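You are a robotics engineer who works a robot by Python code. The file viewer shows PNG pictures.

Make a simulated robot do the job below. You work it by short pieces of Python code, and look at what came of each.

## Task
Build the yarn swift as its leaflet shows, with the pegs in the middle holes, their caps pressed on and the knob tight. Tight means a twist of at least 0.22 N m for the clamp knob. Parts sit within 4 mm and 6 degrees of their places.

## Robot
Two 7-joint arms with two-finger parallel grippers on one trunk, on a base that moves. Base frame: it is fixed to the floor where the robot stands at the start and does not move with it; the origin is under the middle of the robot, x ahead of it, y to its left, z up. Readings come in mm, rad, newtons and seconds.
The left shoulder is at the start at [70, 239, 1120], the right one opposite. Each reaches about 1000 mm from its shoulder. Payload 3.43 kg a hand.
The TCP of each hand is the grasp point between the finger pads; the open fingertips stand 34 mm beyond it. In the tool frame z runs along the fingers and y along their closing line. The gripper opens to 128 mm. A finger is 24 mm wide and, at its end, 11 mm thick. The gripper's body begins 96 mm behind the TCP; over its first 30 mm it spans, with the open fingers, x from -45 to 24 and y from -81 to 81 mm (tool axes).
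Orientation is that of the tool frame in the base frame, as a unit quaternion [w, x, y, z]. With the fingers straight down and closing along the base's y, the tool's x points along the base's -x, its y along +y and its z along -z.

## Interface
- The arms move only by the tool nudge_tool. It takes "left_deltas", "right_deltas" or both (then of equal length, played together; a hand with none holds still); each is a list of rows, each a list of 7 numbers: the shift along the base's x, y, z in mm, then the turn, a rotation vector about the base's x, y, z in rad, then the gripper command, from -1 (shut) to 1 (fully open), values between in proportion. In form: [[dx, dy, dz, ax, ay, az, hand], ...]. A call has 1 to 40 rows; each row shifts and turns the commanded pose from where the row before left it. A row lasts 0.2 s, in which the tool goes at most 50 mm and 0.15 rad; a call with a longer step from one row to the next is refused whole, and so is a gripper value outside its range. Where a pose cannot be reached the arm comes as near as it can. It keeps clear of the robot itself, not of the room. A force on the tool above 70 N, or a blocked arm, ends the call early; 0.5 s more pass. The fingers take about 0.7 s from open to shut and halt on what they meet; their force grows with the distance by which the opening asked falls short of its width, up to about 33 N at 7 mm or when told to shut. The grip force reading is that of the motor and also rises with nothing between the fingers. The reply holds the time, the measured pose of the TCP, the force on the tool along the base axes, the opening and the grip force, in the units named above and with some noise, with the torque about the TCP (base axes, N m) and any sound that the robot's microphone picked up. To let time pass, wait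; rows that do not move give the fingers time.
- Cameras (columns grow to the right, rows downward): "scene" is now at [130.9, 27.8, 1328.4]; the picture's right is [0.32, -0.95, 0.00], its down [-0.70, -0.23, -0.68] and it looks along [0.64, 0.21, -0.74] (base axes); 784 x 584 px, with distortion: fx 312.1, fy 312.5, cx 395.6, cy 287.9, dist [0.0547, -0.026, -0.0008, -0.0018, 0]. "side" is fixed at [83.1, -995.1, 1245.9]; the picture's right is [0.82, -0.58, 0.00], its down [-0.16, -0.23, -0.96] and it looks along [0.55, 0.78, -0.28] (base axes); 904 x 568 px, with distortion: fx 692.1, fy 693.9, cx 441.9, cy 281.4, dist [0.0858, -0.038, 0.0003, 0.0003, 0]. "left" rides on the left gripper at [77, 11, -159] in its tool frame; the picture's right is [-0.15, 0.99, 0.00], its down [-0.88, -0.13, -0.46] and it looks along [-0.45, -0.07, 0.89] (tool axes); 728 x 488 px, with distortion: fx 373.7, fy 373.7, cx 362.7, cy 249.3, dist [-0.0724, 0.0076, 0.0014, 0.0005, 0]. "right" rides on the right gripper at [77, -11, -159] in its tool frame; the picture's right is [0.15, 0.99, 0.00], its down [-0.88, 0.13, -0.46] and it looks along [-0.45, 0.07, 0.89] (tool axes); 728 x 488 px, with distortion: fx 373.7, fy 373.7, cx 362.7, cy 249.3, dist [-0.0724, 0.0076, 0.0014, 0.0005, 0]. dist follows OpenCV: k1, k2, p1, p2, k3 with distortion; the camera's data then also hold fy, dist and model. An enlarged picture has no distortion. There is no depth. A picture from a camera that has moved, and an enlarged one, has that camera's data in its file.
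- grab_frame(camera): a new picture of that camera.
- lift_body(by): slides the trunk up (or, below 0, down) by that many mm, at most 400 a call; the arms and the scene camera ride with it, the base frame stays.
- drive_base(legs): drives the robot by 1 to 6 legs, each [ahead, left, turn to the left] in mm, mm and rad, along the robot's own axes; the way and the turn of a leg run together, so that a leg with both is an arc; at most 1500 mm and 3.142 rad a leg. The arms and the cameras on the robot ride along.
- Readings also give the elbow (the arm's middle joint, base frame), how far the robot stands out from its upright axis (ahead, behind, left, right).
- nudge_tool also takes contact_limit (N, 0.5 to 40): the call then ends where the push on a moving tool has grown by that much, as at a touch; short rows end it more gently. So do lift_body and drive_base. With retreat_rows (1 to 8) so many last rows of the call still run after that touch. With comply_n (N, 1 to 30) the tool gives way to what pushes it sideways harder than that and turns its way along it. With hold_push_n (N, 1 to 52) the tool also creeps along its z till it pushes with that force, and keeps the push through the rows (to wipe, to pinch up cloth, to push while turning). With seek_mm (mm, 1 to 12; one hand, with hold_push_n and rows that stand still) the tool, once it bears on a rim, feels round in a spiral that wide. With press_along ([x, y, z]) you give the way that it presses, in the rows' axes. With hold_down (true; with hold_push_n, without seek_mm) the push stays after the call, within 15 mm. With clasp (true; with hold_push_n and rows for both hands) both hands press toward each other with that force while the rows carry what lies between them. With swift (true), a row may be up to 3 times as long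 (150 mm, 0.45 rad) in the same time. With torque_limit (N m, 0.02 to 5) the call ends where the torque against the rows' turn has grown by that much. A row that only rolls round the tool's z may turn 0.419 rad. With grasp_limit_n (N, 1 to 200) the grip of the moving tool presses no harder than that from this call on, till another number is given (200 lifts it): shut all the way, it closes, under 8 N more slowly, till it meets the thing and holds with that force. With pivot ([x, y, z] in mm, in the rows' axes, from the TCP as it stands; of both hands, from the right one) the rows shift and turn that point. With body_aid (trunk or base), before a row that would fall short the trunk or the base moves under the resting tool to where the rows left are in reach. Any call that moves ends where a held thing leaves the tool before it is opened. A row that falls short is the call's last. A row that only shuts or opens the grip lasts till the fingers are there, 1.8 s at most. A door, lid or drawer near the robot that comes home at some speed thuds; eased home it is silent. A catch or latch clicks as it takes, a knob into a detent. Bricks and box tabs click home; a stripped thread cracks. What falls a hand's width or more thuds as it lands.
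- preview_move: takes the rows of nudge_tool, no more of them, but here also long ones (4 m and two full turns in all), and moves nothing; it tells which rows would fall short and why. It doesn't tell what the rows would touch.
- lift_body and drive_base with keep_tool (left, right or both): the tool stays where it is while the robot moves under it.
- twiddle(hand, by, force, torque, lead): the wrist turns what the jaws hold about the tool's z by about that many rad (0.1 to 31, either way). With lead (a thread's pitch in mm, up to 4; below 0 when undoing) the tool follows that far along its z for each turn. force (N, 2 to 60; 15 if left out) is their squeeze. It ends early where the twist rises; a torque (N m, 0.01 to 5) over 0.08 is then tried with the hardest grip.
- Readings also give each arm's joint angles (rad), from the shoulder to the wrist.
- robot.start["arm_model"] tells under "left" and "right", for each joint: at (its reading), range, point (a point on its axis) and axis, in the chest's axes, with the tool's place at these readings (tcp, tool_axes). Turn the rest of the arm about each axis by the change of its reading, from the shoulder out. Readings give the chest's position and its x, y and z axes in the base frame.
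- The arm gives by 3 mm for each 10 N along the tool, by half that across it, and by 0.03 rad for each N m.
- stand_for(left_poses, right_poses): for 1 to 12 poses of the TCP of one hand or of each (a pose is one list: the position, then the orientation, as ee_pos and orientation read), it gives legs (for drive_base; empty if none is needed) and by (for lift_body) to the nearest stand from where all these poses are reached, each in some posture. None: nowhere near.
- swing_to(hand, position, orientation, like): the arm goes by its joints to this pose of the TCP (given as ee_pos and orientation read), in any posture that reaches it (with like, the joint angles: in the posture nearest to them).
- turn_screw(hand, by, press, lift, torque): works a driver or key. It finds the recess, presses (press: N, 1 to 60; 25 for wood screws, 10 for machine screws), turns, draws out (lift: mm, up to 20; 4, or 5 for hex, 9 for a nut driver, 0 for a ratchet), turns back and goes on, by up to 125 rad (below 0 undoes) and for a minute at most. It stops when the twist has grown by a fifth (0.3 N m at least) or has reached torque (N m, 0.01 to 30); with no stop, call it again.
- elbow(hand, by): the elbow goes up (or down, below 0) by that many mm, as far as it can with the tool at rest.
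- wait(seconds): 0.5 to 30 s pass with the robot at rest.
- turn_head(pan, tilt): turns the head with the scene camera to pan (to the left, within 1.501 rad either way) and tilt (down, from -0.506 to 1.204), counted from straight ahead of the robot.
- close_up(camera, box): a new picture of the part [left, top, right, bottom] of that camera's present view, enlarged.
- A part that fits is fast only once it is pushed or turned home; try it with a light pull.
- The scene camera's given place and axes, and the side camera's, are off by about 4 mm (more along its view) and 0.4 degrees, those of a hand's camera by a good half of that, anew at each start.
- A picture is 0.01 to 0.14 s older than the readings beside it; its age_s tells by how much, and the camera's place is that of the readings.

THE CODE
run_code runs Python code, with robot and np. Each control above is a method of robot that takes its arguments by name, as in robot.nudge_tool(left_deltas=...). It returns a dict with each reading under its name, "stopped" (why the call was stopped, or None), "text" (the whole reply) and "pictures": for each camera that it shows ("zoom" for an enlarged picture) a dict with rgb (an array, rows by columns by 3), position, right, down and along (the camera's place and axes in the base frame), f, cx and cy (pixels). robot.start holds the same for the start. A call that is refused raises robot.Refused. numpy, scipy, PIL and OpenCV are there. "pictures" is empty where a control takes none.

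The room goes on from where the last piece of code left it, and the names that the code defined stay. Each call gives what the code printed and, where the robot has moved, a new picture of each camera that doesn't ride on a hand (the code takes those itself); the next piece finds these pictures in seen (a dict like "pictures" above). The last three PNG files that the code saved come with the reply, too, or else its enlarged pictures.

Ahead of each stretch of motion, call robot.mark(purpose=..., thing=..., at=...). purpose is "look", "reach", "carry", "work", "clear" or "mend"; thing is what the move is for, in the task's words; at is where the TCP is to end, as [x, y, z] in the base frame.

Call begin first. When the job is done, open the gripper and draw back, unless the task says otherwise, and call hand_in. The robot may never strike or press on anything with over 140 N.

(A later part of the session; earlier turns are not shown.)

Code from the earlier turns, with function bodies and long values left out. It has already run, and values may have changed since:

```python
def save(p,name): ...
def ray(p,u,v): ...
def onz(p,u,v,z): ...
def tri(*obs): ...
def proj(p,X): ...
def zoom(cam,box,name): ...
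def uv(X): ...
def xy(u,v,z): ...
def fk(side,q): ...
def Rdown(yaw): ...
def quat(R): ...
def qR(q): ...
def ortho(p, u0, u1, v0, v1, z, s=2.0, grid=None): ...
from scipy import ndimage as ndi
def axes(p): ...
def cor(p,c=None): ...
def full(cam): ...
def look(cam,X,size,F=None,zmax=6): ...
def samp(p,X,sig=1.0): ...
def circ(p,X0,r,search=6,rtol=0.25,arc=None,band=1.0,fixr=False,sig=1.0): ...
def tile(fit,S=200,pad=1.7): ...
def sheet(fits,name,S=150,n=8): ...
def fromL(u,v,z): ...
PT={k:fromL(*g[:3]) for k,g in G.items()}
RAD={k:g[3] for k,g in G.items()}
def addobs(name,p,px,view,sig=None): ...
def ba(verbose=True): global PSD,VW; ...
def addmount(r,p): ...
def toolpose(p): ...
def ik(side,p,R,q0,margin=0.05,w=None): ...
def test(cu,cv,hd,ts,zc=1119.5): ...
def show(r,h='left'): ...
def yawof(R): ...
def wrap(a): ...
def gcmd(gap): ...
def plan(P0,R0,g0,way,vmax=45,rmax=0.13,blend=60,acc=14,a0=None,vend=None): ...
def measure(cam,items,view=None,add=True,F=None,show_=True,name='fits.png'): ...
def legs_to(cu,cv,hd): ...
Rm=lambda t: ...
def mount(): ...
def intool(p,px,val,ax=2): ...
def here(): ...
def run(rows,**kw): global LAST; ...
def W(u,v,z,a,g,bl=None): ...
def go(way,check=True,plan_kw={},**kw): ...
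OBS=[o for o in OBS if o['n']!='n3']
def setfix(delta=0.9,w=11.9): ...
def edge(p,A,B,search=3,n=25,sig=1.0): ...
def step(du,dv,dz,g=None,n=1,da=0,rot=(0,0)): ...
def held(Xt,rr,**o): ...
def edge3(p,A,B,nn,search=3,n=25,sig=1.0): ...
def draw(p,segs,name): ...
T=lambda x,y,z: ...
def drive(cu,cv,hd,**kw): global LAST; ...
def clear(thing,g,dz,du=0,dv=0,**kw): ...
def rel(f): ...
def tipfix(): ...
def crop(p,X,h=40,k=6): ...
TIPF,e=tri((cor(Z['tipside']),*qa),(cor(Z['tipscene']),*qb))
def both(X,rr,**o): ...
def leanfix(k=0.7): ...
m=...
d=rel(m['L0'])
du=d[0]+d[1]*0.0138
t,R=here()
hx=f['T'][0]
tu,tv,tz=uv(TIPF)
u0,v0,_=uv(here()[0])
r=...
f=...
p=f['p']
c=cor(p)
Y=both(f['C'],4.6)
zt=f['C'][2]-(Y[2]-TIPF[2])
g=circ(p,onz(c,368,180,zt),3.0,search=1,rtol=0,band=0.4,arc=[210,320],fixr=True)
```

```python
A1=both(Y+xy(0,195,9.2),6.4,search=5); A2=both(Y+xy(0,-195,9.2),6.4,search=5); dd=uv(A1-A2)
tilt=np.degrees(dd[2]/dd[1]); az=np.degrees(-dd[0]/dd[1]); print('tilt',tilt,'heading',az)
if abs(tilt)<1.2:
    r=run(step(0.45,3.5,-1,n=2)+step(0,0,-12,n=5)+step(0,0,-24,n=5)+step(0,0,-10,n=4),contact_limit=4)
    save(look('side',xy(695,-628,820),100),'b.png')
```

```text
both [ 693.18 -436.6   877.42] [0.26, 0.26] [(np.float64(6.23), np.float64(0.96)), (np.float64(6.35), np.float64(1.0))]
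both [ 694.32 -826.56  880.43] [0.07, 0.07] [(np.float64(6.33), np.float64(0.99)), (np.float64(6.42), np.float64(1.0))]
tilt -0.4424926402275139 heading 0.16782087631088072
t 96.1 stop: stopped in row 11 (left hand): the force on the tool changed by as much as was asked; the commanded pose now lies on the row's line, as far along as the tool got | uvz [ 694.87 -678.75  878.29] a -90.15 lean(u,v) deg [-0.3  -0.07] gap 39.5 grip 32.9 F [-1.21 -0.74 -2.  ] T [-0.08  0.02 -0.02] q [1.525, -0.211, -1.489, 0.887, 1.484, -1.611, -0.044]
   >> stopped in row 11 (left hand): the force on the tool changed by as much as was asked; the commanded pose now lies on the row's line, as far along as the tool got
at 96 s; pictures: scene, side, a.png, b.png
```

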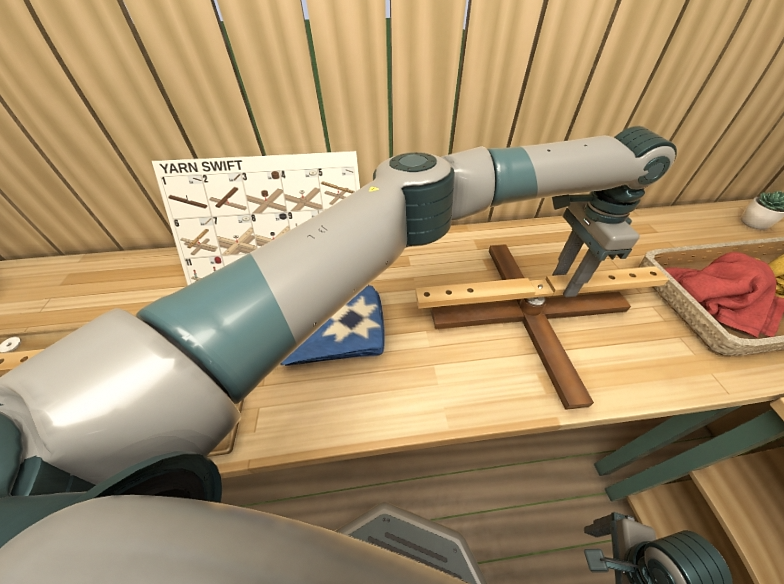

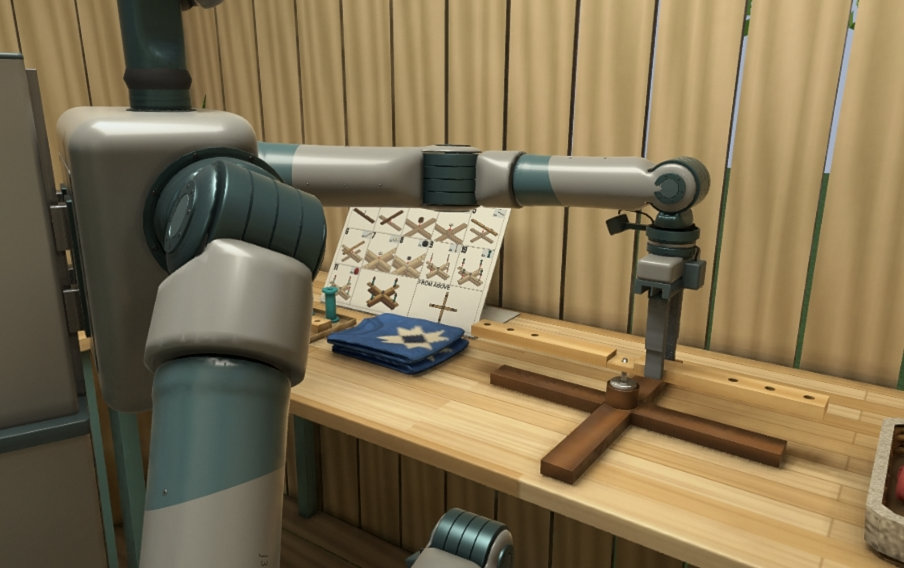

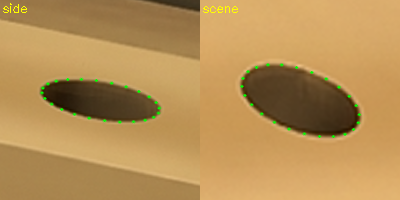

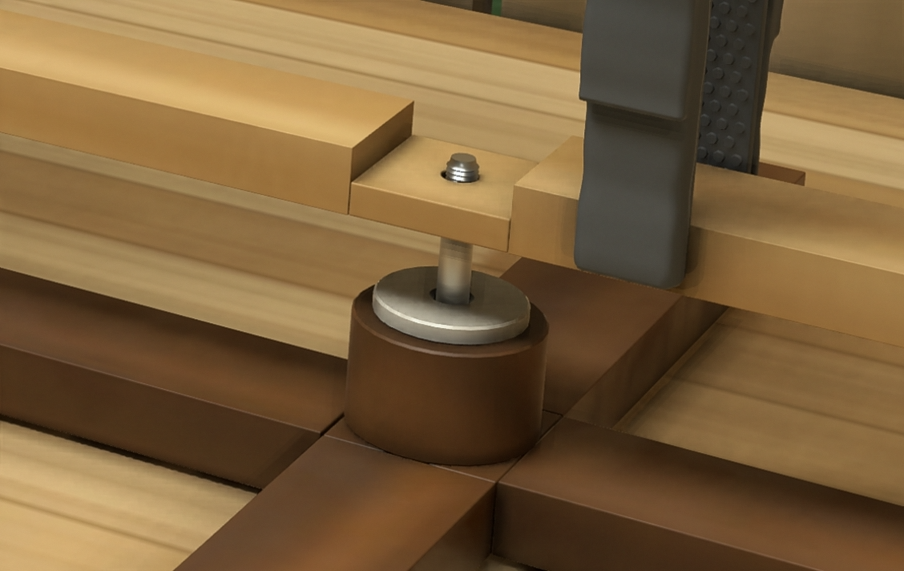

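```python
f=held([hx,0,28.6],4.6); p=f['p']; save(p,'h.png')
Y=both(f['C'],4.6); print('fixed cams: to tip',uv(TIPF-Y))
zt=f['C'][2]+5.2
g=circ(p,np.r_[f['C'][:2],zt],3.0,search=1.5,rtol=0.05,band=0.4); print('hand cam: tip',uv(g['C']),g['r'],g['inl'],'to tip',uv(g['C']-f['C']))
sheet([('tip',g),('hole',f)],'b.png',S=300)
```

```text
held: tool axes [52.16 -0.35 28.6 ] world [ 694.33 -627.32  850.  ] r 4.55 rms 0.09 inl 0.54
both [ 694.57 -627.5   849.56] [0.15, 0.15] [(np.float64(4.79), np.float64(0.62)), (np.float64(4.76), np.float64(0.67))]
fixed cams: to tip [-0.19 -0.81  4.68]
hand cam: tip [ 694.04 -628.1   855.2 ] 2.9503032684826613 1.0 to tip [-0.29 -0.78  5.2 ]
at 96 s; pictures: h.png, a.png, b.png
```

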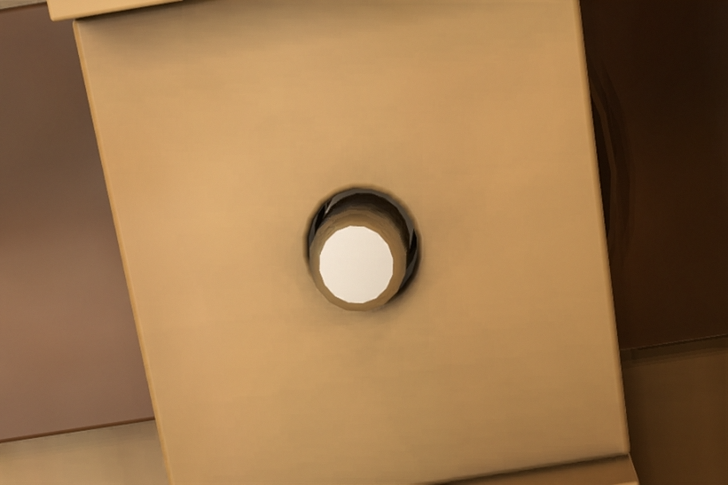

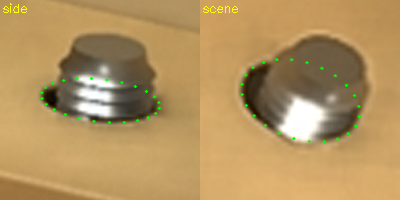

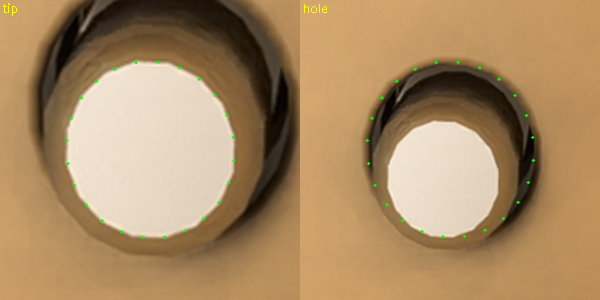

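```python
r=run(step(-0.3,-0.9,0.3,n=1)+step(0,0,-5,n=3)+step(0,0,-12,n=3)+step(0,0,-10,n=4),contact_limit=4)
save(look('side',xy(695,-628,820),100),'b.png')
```

```text
t 99.1 stop: stopped in row 11 (left hand): the force on the tool changed by as much as was asked; the commanded pose now lies on the row's line, as far along as the tool got | uvz [ 694.12 -679.34  855.92] a -90.13 lean(u,v) deg [-0.28 -0.05] gap 39.5 grip 33.2 F [ 0.94 -0.65 -1.6 ] T [-0.07 -0.03 -0.02] q [1.492, -0.215, -1.497, 0.88, 1.457, -1.588, -0.051]
   >> stopped in row 11 (left hand): the force on the tool changed by as much as was asked; the commanded pose now lies on the row's line, as far along as the tool got
at 99 s; pictures: scene, side, b.png
```

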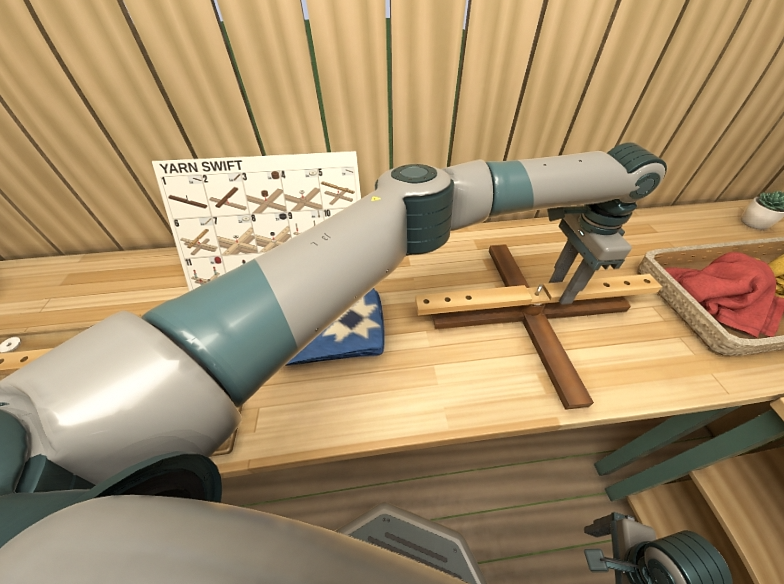

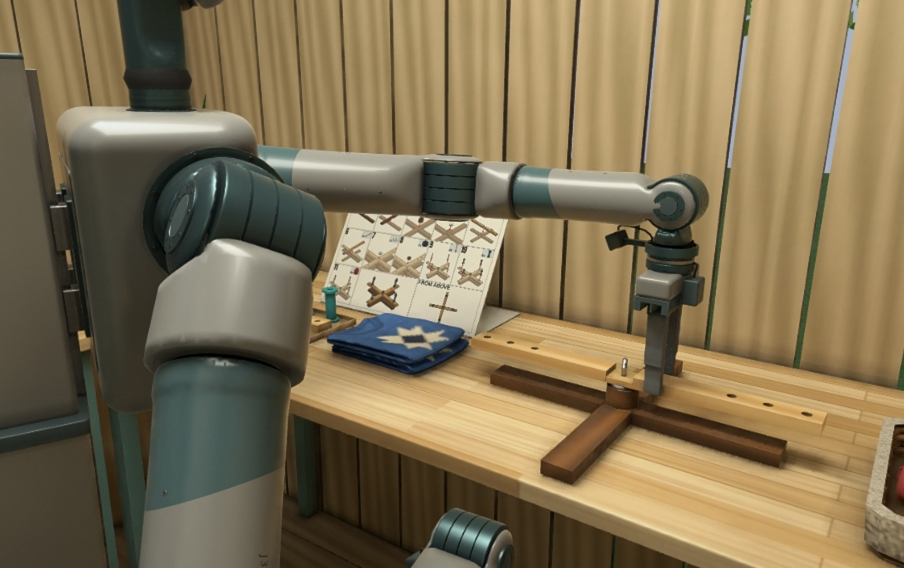

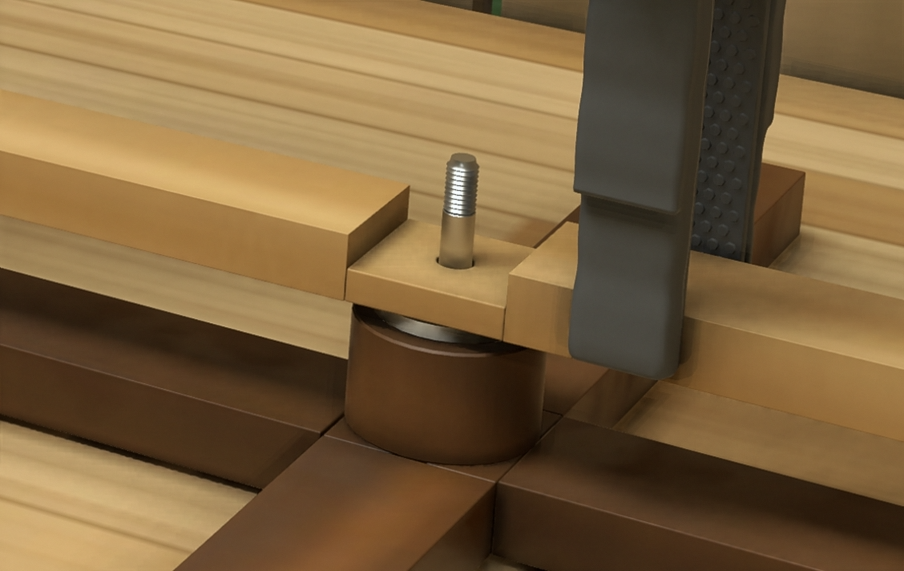

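```python
clear('lower arm',50,45)
robot.mark(purpose='reach',thing='upper arm (notch down)',at=xy(687.3,204,803).tolist())
r=go([W(694,-679,935,-90,50,22),W(690,-200,935,-90,50),W(687.3,204,920,-89.2,50,60),W(687.3,204,838,-89.2,50)],plan_kw=dict(blend=150,acc=16,vmax=48))
m=measure('left',{k:(PT[k],RAD[k],dict(mininl=0.6,search=4)) for k in ['U0','kn']},view='left9',name='b.png'); save(full('left'),'h.png')
d=rel(m['U0'])
A1=both(xy(694,-433,835.5),6.4,search=6); A2=both(xy(694.5,-823,835.5),6.4,search=6); dd=uv(A1-A2); print('tilt',np.degrees(dd[2]/dd[1]),'heading',np.degrees(-dd[0]/dd[1]),uv(A1+A2)/2)
```

```text
t 101.6 stop: None | uvz [ 693.87 -677.68  900.31] a -90.14 lean(u,v) deg [-0.23  0.05] gap 50.5 grip 0.0 F [0.01 0.32 0.6 ] T [ 0.04 -0.04  0.01] q [1.546, -0.209, -1.454, 0.894, 1.478, -1.649, -0.042]
t 107.5 stop: None | uvz [688.26 203.92 838.65] a -89.18 lean(u,v) deg [ 0.05 -0.28] gap 50.5 grip 0.1 F [-0.57  0.2   0.1 ] T [ 0.01  0.01 -0.04] q [1.356, 1.915, -1.566, 2.082, 1.539, -1.361, -0.953]
left U0 [686.92 254.81 783.55] d [0.32 0.41] r 4.63 rms 0.06 inl 0.74
left kn [741.81 300.97 785.82] d [0.42 0.48] r 4.28 rms 0.08 inl 0.54
target from TCP (u,v,z) [ -1.57  50.69 -55.15] lean [ 0.06 -0.3 ]
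both [ 694.46 -432.96  835.54] [0.18, 0.18] [(np.float64(6.32), np.float64(1.0)), (np.float64(6.37), np.float64(1.0))]
both [ 694.47 -822.87  835.47] [0.2, 0.2] [(np.float64(6.35), np.float64(0.99)), (np.float64(6.37), np.float64(1.0))]
tilt 0.0098381130670785 heading 0.0012620124173415366 [ 694.46 -627.92  835.51]
at 107 s; pictures: scene, side, b.png, h.png, a.png
```

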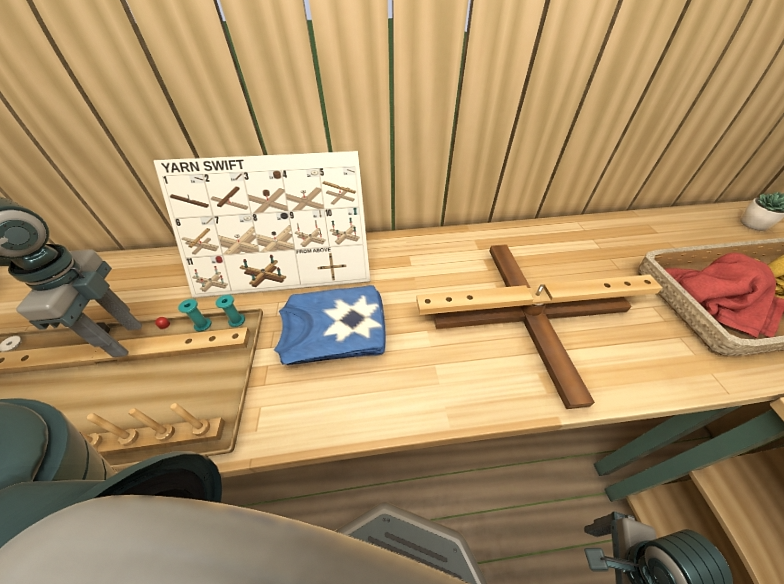

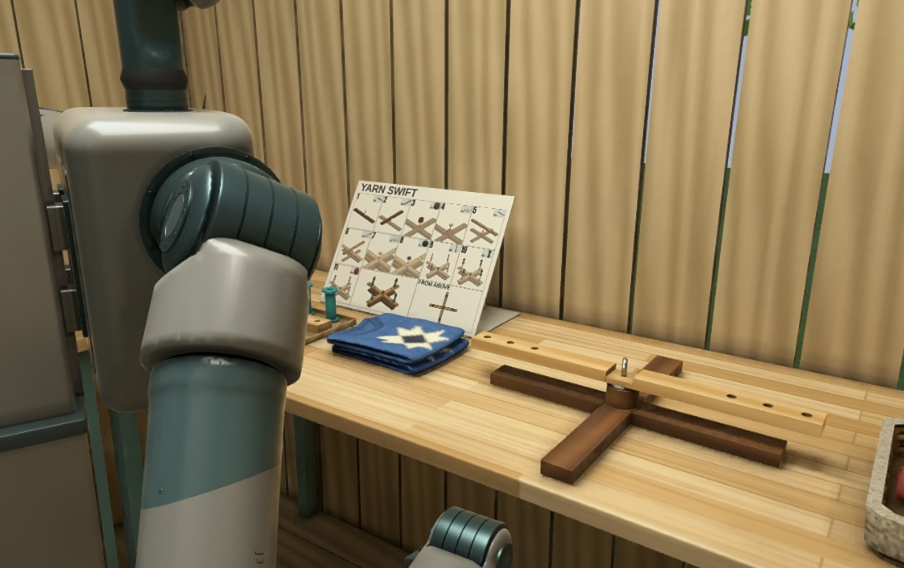

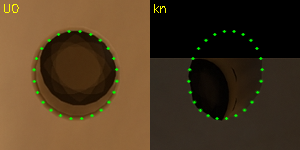

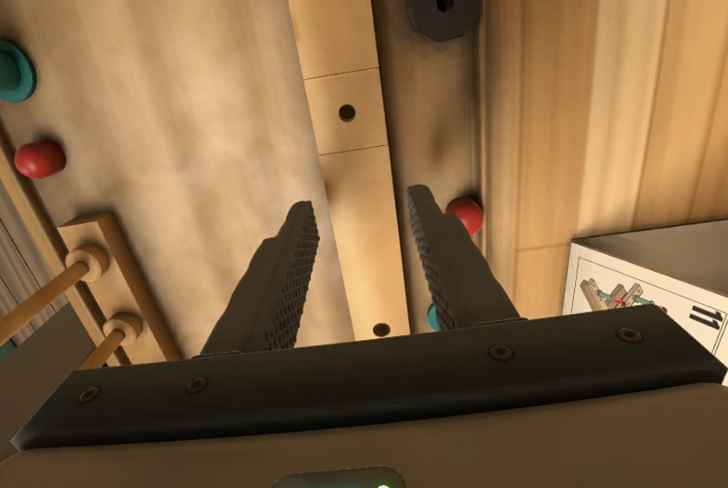

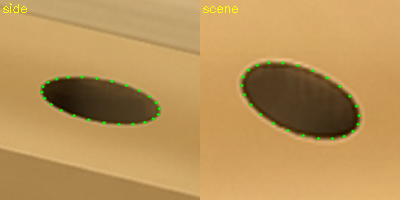

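```python
du=d[0]+d[1]*0.0143
t,R=here()
r=go([(t+xy(du,0,-12),-89.2,50,10),(t+xy(du,0,803-t[2]),-89.2,50)],plan_kw=dict(acc=8))
r=run(step(0,0,0,g=0))
f=held([51,0,19.6],4.6); hx=f['T'][0]
robot.mark(purpose='carry',thing='upper arm (notch down)',at=xy(tu+hx,tv,855).tolist())
u0,v0,_=uv(here()[0])
r=go([W(u0-1,v0,940,-89.2,0,45),W(690,-200,945,-72,0),W(tu+hx,tv+30,935,0,0,40),W(tu+hx,tv,898,0,0)],plan_kw=dict(blend=150,acc=10,vmax=45))
if r:
    f=held([hx,0,19.6],4.6); save(f['p'],'h.png')
    Y=both(f['C'],4.6); print('fixed cams: to tip',uv(TIPF-Y))
    A1=both(Y+xy(195,0,0),6.4,search=5); A2=both(Y+xy(-195,0,0),6.4,search=5); dd=uv(A1-A2); print('tilt',np.degrees(dd[2]/dd[0]),'heading',np.degrees(dd[1]/dd[0]))
```

```text
t 108.7 stop: None | uvz [687.07 204.34 801.67] a -89.11 lean(u,v) deg [-0.03  0.19] gap 50.5 grip 0.1 F [0.89 0.11 0.7 ] T [-0.04 -0.01 -0.04] q [1.316, 1.892, -1.639, 2.072, 1.487, -1.262, -0.932]
t 109.6 stop: None | uvz [687.1  203.98 801.63] a -89.10 lean(u,v) deg [-0.08  0.15] gap 39.4 grip 32.6 F [-1.07  0.27  0.6 ] T [ 0.11  0.01 -0.01] q [1.316, 1.89, -1.639, 2.072, 1.487, -1.262, -0.932]
   >> left_mean force: [-0.14, 0.29, 0.71]
held: tool axes [50.45 -0.25 19.6 ] world [685.57 254.79 782.63] r 4.62 rms 0.06 inl 0.76
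t 116.3 stop: None | uvz [ 744.9  -628.52  899.13] a 0.14 lean(u,v) deg [-0.1   0.06] gap 39.4 grip 33.0 F [ 0.6   0.21 -2.6 ] T [-0.02 -0.07  0.04] q [1.525, -0.075, -1.422, 0.988, 1.449, -1.67, 1.491]
held: tool axes [50.52 -0.09 19.6 ] world [ 694.11 -628.13  879.24] r 4.59 rms 0.07 inl 0.89
both [ 694.47 -628.97  879.09] [0.13, 0.13] [(np.float64(4.52), np.float64(0.97)), (np.float64(4.57), np.float64(1.0))]
fixed cams: to tip [ -0.09   0.66 -24.85]
both [ 889.4  -628.87  879.75] [0.07, 0.07] [(np.float64(6.29), np.float64(0.62)), (np.float64(6.38), np.float64(1.0))]
both [ 499.56 -629.31  878.65] [0.34, 0.34] [(np.float64(6.34), np.float64(0.99)), (np.float64(6.4), np.float64(1.0))]
tilt 0.16180343857165247 heading 0.0646272502587354
at 116 s; pictures: scene, side, h.png, a.png
```

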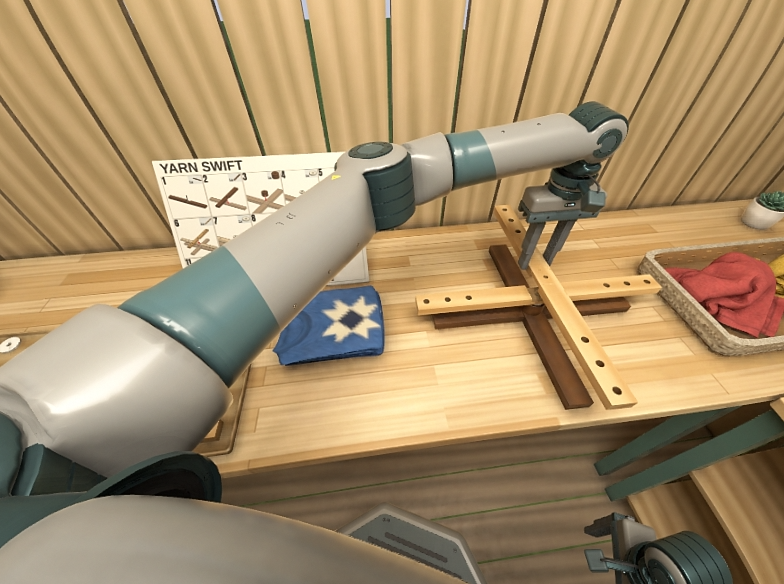

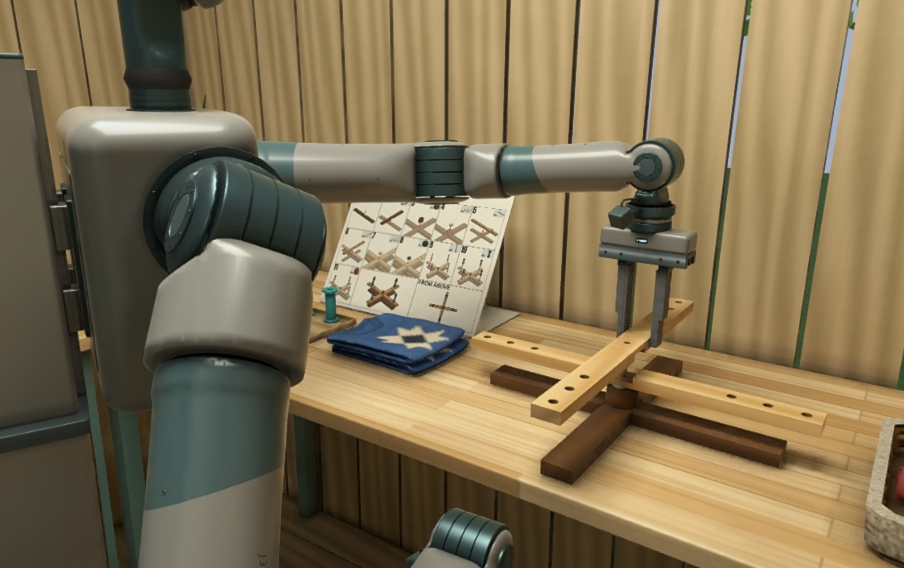

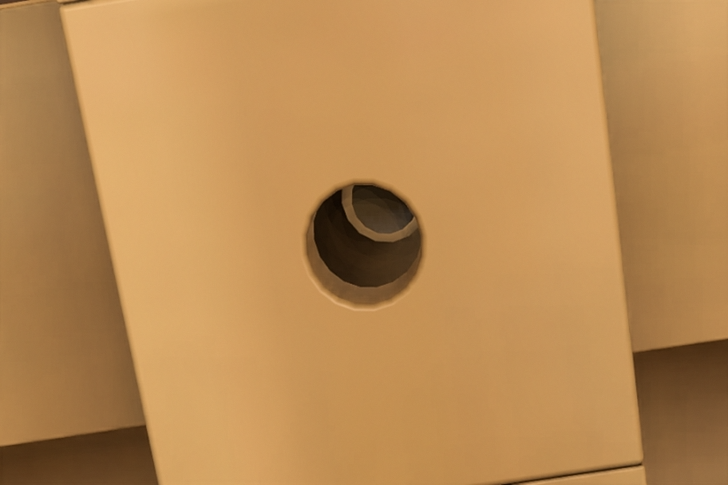

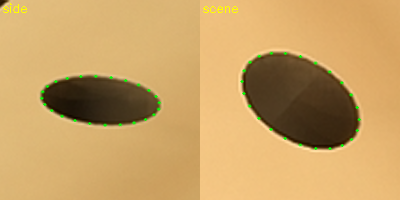

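```python
r=run(step(-0.05,0.75,-6,n=2)+step(0,0,-17,n=4)+step(0,0,-24,n=9),contact_limit=4)
save(look('side',xy(695,-628,830),100),'b.png')
```

```text
t 119.1 stop: stopped in row 11 (left hand): the force on the tool changed by as much as was asked; the commanded pose now lies on the row's line, as far along as the tool got | uvz [ 745.13 -628.05  868.67] a 0.10 lean(u,v) deg [-0.19  0.14] gap 39.4 grip 33.3 F [ 0.37  1.04 -0.7 ] T [ 0.02 -0.06 -0.01] q [1.501, -0.073, -1.47, 0.984, 1.456, -1.621, 1.487]
   >> stopped in row 11 (left hand): the force on the tool changed by as much as was asked; the commanded pose now lies on the row's line, as far along as the tool got
at 119 s; pictures: scene, side, b.png
```

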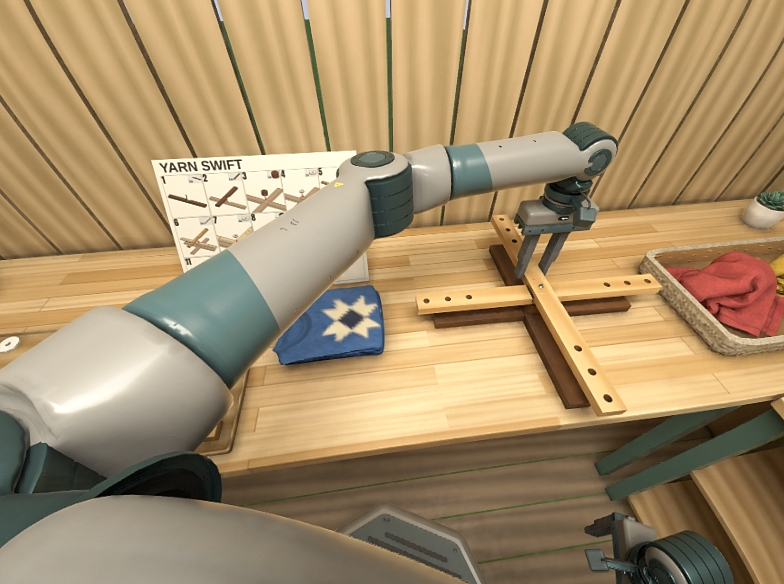

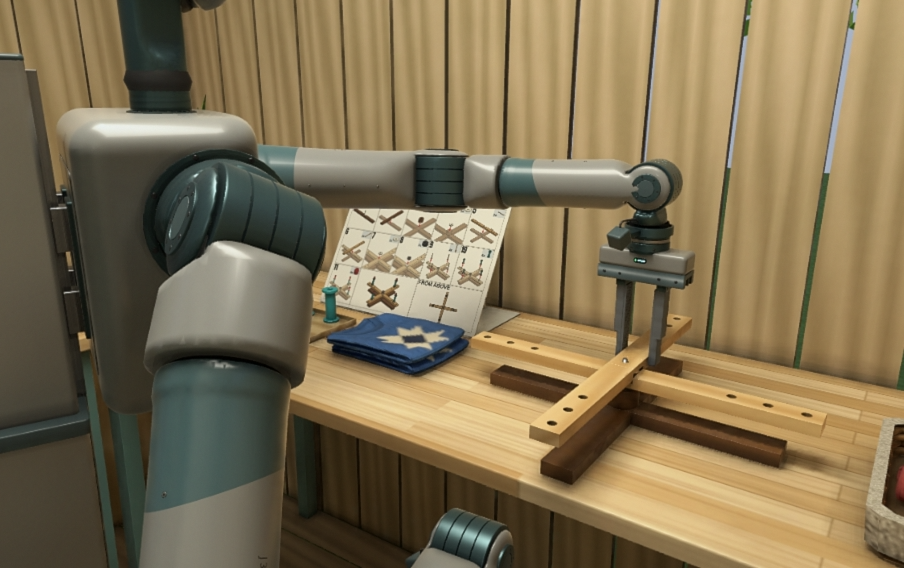

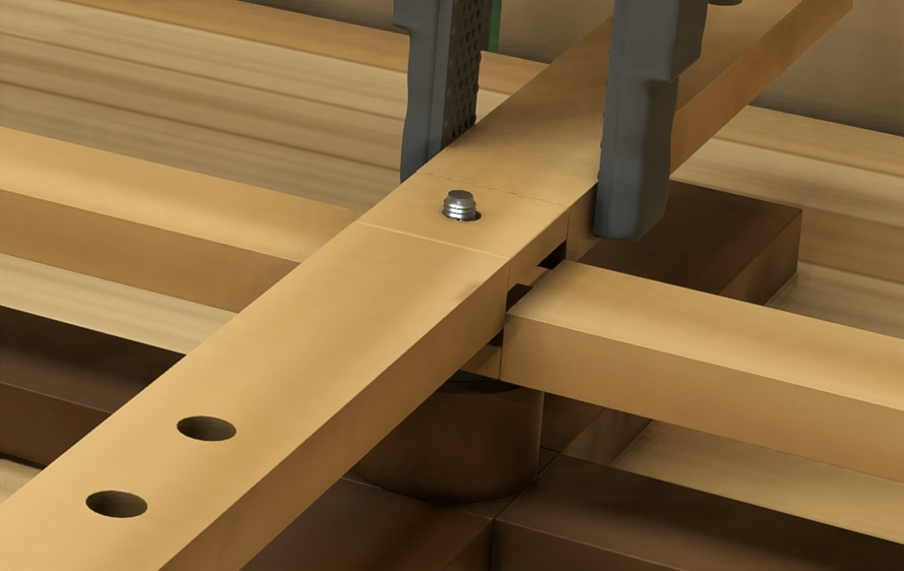

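```python
f=held([hx,0,19.6],4.6); p=f['p']; save(p,'h.png')
zt=f['C'][2]+5.2
g=circ(p,np.r_[f['C'][:2],zt],3.0,search=1.5,rtol=0.05,band=0.4); print('hand cam: tip',uv(g['C']),g['r'],g['inl'],'to tip',uv(g['C']-f['C']))
sheet([('tip',g),('hole',f)],'b.png',S=300)
A1=both(xy(889.4,-628.3,849.5),6.4,search=4); A2=both(xy(499.5,-628.3,849),6.4,search=4); print('to tip',uv(TIPF-(A1+A2)/2))
```

```text
held: tool axes [50.91  0.46 19.6 ] world [ 694.1  -627.6   848.29] r 4.23 rms 0.12 inl 0.75
hand cam: tip [ 694.   -627.58  853.49] 2.964409730491169 1.0 to tip [-0.1   0.03  5.2 ]
both [ 889.55 -628.65  849.41] [0.08, 0.08] [(np.float64(6.16), np.float64(0.58)), (np.float64(6.36), np.float64(1.0))]
both [ 499.58 -628.79  849.66] [0.3, 0.3] [(np.float64(6.35), np.float64(0.97)), (np.float64(6.4), np.float64(1.0))]
to tip [-0.18  0.41  4.71]
at 119 s; pictures: h.png, b.png, a.png
```

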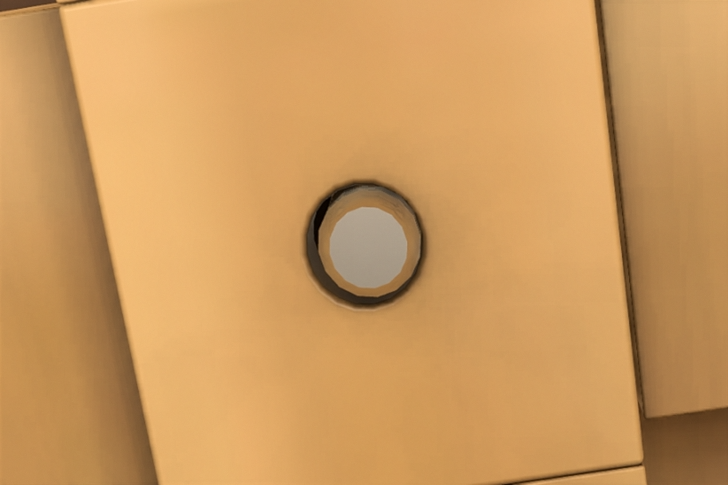

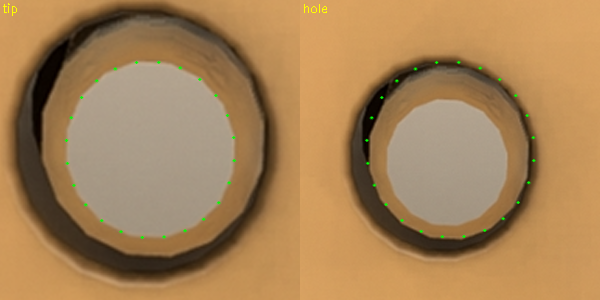

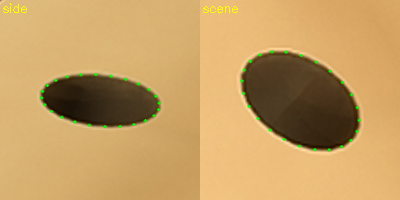

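```python
r=run(step(-0.35,0.65,0.3,n=1)+step(0,0,-4,n=3)+step(0,0,-13,n=5),contact_limit=4)
save(look('side',xy(695,-628,830),100),'b.png')
```

```text
t 121.8 stop: stopped in row 9 (left hand): the force on the tool changed by as much as was asked; the commanded pose now lies on the row's line, as far along as the tool got | uvz [ 744.87 -627.36  854.46] a 0.17 lean(u,v) deg [-0.16  0.09] gap 39.4 grip 33.1 F [ 0.69 -0.45 -1.2 ] T [-0.02 -0.08  0.03] q [1.48, -0.07, -1.473, 0.99, 1.44, -1.607, 1.489]
   >> stopped in row 9 (left hand): the force on the tool changed by as much as was asked; the commanded pose now lies on the row's line, as far along as the tool got
at 122 s; pictures: scene, side, b.png
```

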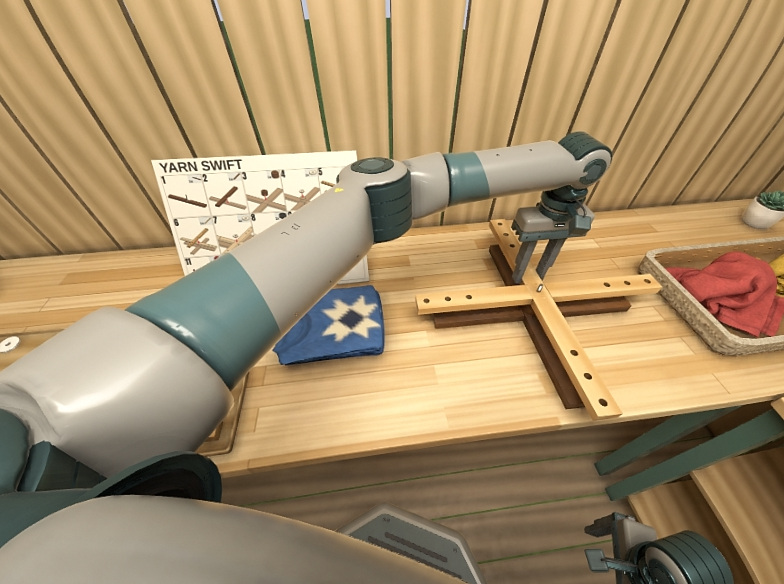

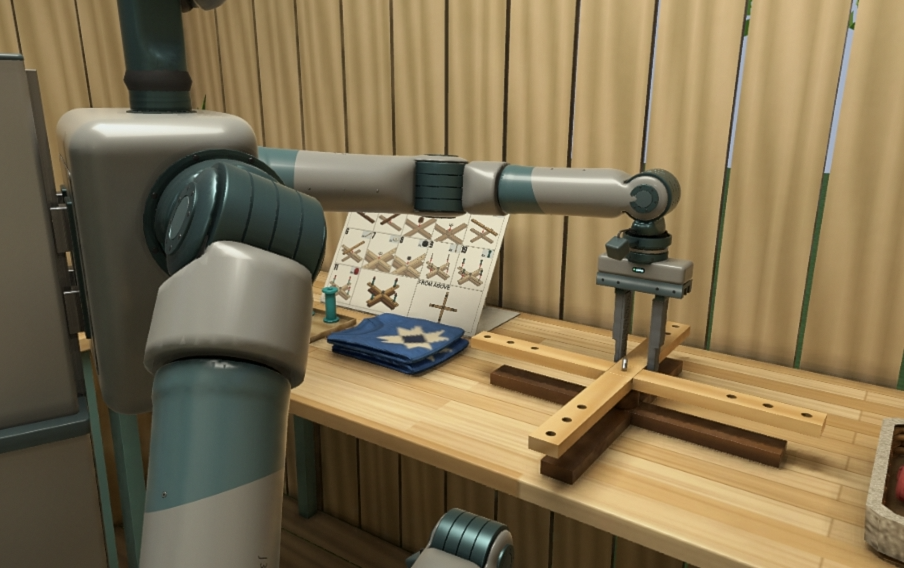

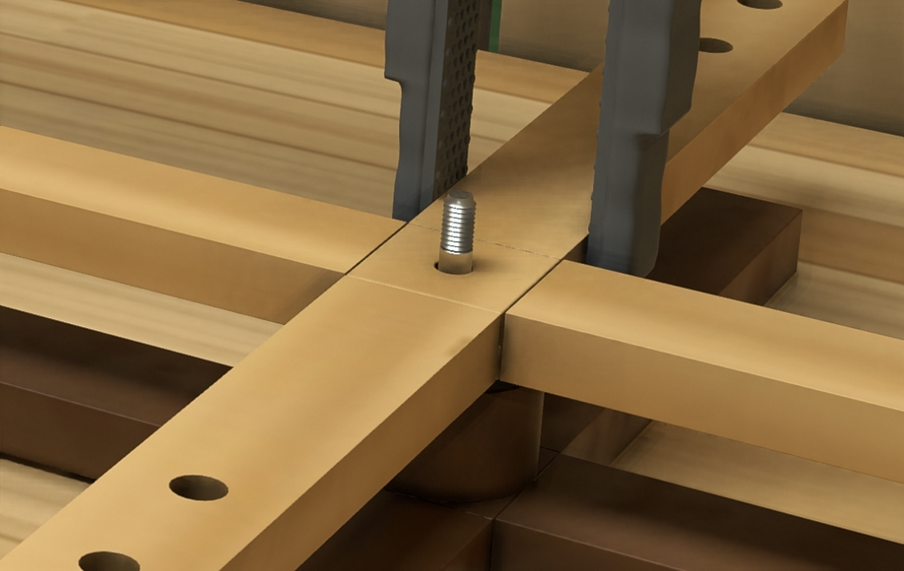

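```python
clear('upper arm',50,40)
wu,wv,wz=uv(PT['w1'])
robot.mark(purpose='reach',thing='second washer',at=xy(wu,wv,800).tolist())
r=go([W(745,-627.5,930,0,50,20),W(738,-200,930,0,48),W(wu,wv,910,0.7,46,60),W(wu,wv,826,0.7,46)],plan_kw=dict(blend=150,acc=16,vmax=48))
g=measure('left',{'w1':(PT['w1'],18.9,dict(search=4))},view='left10',name='a.png'); d=rel(g['w1'])
if g['w1']['inl']>0.7 and np.hypot(d[0],d[1])<4:
    rows=step(d[0],d[1],-10,n=2,rot=leanfix())+step(0,0,d[2]+36+10+0.0+5-5,n=3)+step(0,0,-10,n=6)+step(0,0,1.3)
    r=run(rows,contact_limit=3,retreat_rows=1)
    f=held([0,0,30],18.9); save(f['p'],'h.png')
```

```text
t 123.4 stop: None | uvz [ 744.58 -626.6   892.38] a 0.20 lean(u,v) deg [-0.26  0.23] gap 50.6 grip 0.0 F [ 0.24 -0.51  0.3 ] T [ 0.02 -0.03 -0.01] q [1.525, -0.07, -1.438, 0.993, 1.461, -1.66, 1.491]
t 129.5 stop: None | uvz [735.76 478.68 827.04] a 0.91 lean(u,v) deg [ 0.29 -0.17] gap 46.5 grip 0.0 F [ 0.11  0.92 -0.1 ] T [-0.02  0.01 -0.03] q [1.405, 1.85, -1.665, 1.169, 1.717, -1.351, -0.25]
left w1 [737.31 481.3  770.15] d [2.49 4.76] r 20.56 rms 0.09 inl 0.32
target from TCP (u,v,z) [  0.99   2.5  -56.83] lean [ 0.33 -0.18]
at 130 s; pictures: scene, side, a.png
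```

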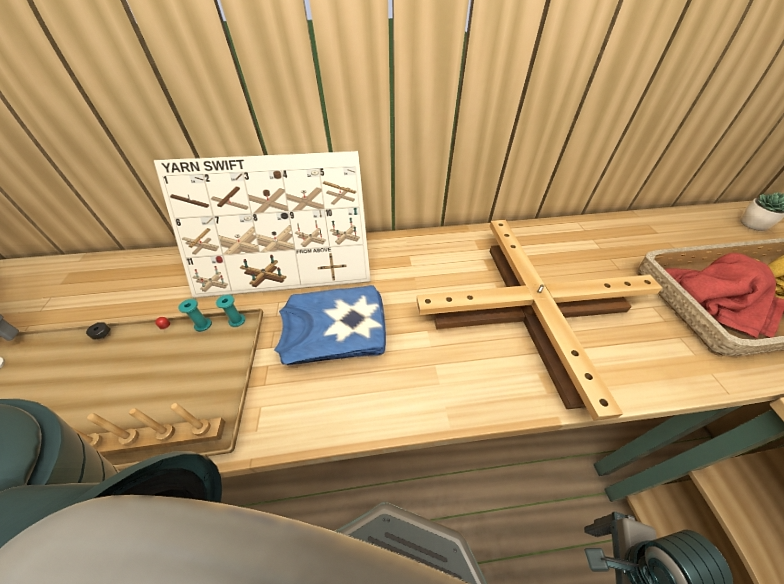

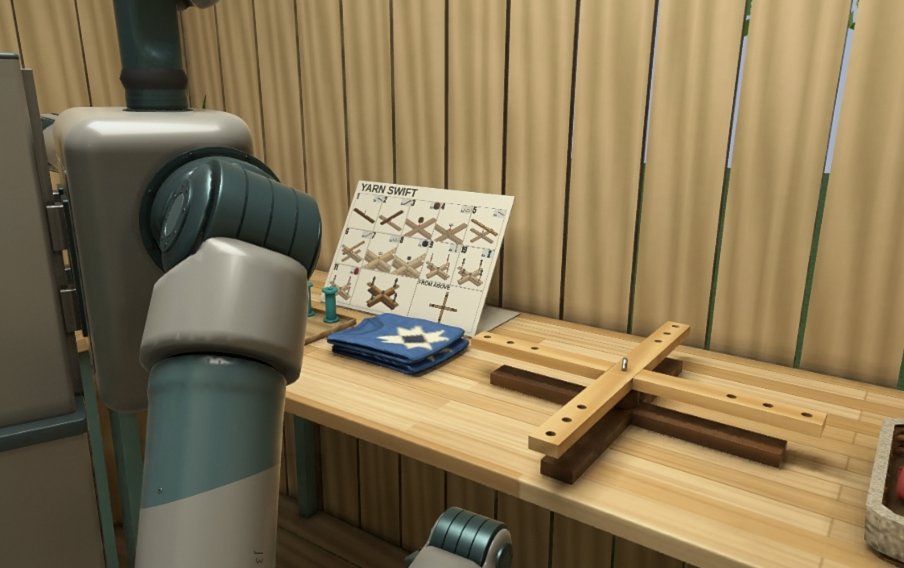

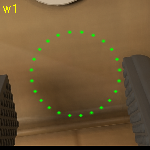

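```python
F=full('left'); save(F,'h.png'); zoom('scene',[0,300,180,435],'a')
```

```text
at 130 s; pictures: h.png, a.png
```

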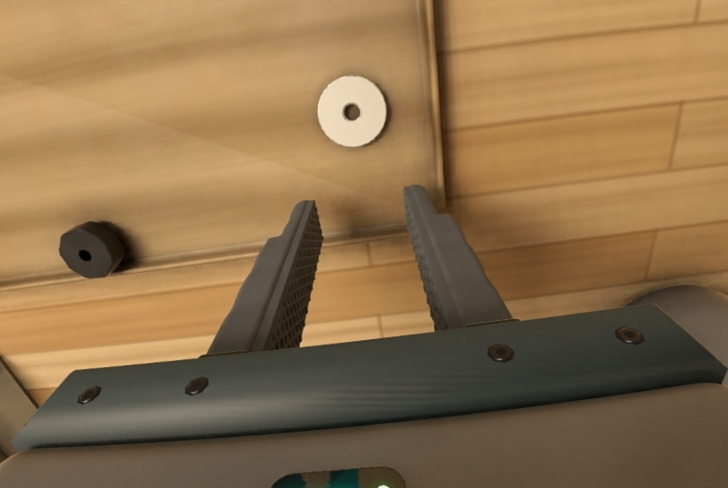

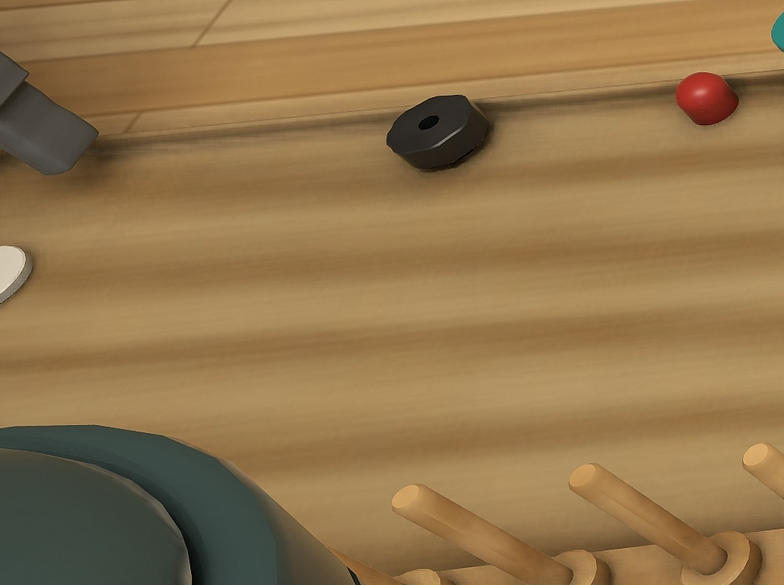

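```python
OBS=[o for o in OBS if not(o['n']=='w1' and o['view']=='left10')]
X=onz(cor(F),352,111,770.1)
g=measure('left',{'w1b':(X,18.9),'kn':(PT['kn'],4.3)},add=False,name='a.png'); d=rel(g['w1b'])
measure('scene',{k:(PT[k],RAD[k]) for k in ['kn','sC','sD']}|{k:(PT[k],3.85) for k in ['p1','p2','p3','p4']},add=False,show_=False)
if g['w1b']['inl']>0.7:
    t,R=here(); robot.mark(purpose='reach',thing='second washer',at=(t+xy(d[0],d[1],-27)).tolist())
    r=go([(t+xy(d[0],d[1],-4),0.8,46,15),(t+xy(d[0],d[1],-18),0.8,46)],plan_kw=dict(acc=10))
    f=held([0,0,39],18.9); d=rel(f)
    r=run(step(d[0],d[1],-3,n=1)+step(0,0,-10,n=6)+step(0,0,1.3),contact_limit=3,retreat_rows=1)
    f=held([0,0,30],18.9); save(f['p'],'h.png')
```

```text
left w1b [685.7  479.55 770.1 ] d [ 0.72 -0.11] r 18.84 rms 0.04 inl 1.00
left kn [743.28 302.2  785.82] d [1.89 1.71] r 4.25 rms 0.08 inl 1.00
target from TCP (u,v,z) [-50.62   0.76 -56.88] lean [ 0.33 -0.18]
scene kn [741.53 300.38 785.82] d [ 0.14 -0.12] r 4.25 rms 0.13 inl 1.00
scene sC [741.07  99.2  834.89] d [ 0.36 -0.1 ] r 16.94 rms 0.14 inl 0.96
scene sD [744.48  29.11 835.05] d [ 0.2  -0.06] r 16.93 rms 0.12 inl 0.90
scene p1 [500.96 191.34 877.9 ] d [-3.28  2.55] r 3.97 rms 0.29 inl 0.69
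scene p2 [505.28 133.84 877.75] d [0.22 0.12] r 3.78 rms 0.05 inl 0.93
scene p3 [505.95  78.69 877.81] d [ 0.08 -0.06] r 3.78 rms 0.05 inl 1.00
scene p4 [506.74  23.63 877.97] d [ 0.04 -0.24] r 3.76 rms 0.04 inl 1.00
t 131.8 stop: None | uvz [683.61 477.81 810.13] a 0.28 lean(u,v) deg [ 0.16 -0.01] gap 46.5 grip 0.1 F [-0.04 -0.41 -0.7 ] T [ 0.01 -0.   -0.04] q [1.422, 1.963, -1.737, 1.319, 1.705, -1.288, -0.229]
held: tool axes [-2.37 -3.34 39.01] world [685.76 475.26 771.75] r 19.78 rms 0.13 inl 0.32
target from TCP (u,v,z) [  2.51  -3.37 -39.  ] lean [ 0.18 -0.07]
t 133.9 stop: stopped in row 8 (left hand): the force on the tool changed by as much as was asked; the commanded pose now lies on the row's line, as far along as the tool got | uvz [687.09 473.34 799.43] a 0.39 lean(u,v) deg [0.14 0.08] gap 46.3 grip 0.1 F [ 1.17 -0.3   0.9 ] T [ 0.01 -0.01  0.01] q [1.422, 1.953, -1.766, 1.321, 1.71, -1.26, -0.22]
   >> stopped in row 8 (left hand): the force on the tool changed by as much as was asked; the commanded pose now lies on the row's line, as far along as the tool got
held: tool axes [-1.61 -2.7  30.  ] world [688.54 471.54 769.56] r 20.72 rms 0.09 inl 0.25
at 134 s; pictures: scene, side, a.png, h.png
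```

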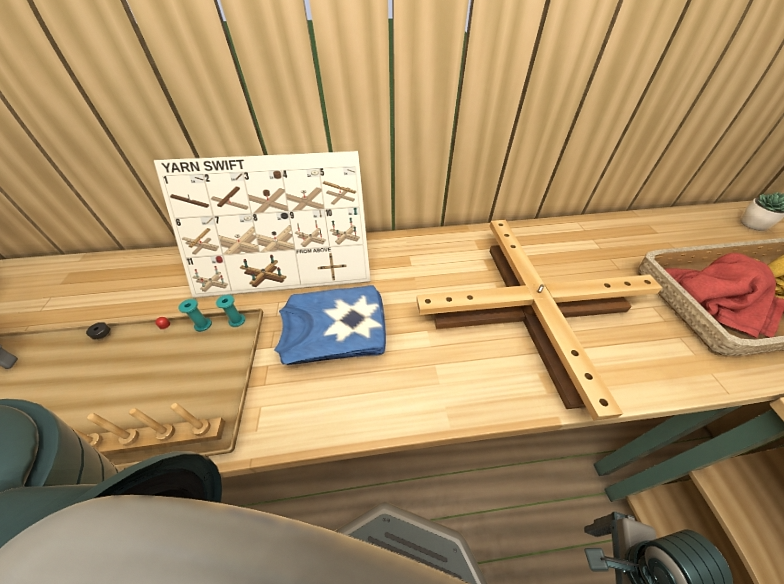

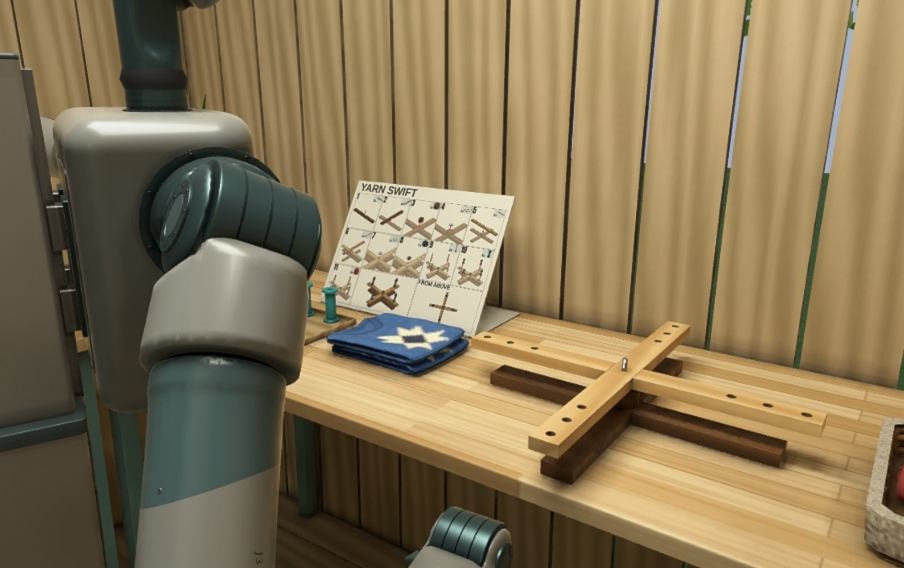

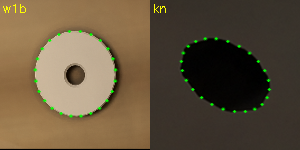

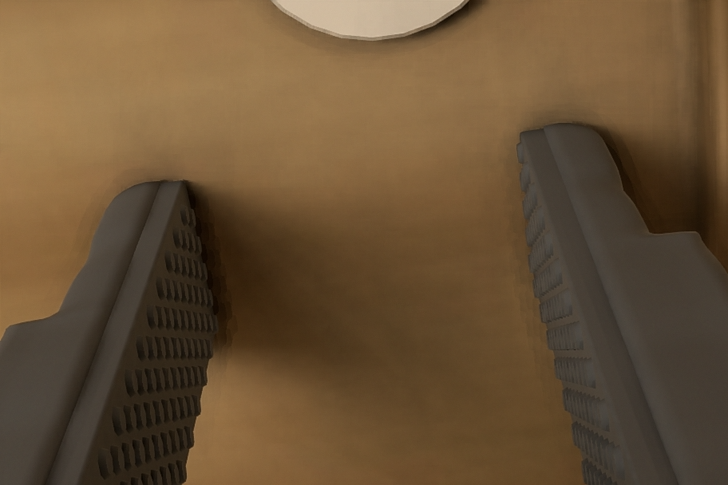

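```python
import time
F=full('left'); save(F,'h.png')
im=F['rgb'].astype(int); mk=(im.min(2)>150)&(im.max(2)-im.min(2)<50); mk[250:]=0
lab,n=ndi.label(mk); sz=ndi.sum(mk,lab,range(1,n+1)); k=np.argmax(sz)+1; cy,cx=ndi.center_of_mass(ndi.binary_fill_holes(lab==k)); print(cx,cy,sz.max())
X=onz(cor(F),cx,cy,770.1)
g=measure('left',{'w1c':(X,18.9)},add=False,name='a.png'); d=rel(g['w1c'])
time.sleep(2)
g=measure('left',{'w1c':(X,18.9)},add=False,name='a.png'); d=rel(g['w1c']); print(robot.grab_frame(camera='left')['text'])
```

```text
352.49658935879944 118.94270122783084 2553.0
left w1c [639.76 480.36 770.1 ] d [3.75 3.7 ] r 20.25 rms 0.13 inl 0.50
target from TCP (u,v,z) [-47.04   6.19 -29.46] lean [0.21 0.12]
left w1c [639.55 480.3  770.1 ] d [3.54 3.63] r 20.20 rms 0.12 inl 0.43
target from TCP (u,v,z) [-47.25   6.13 -29.46] lean [0.21 0.12]
taken
at 134 s; pictures: h.png, a.png
```

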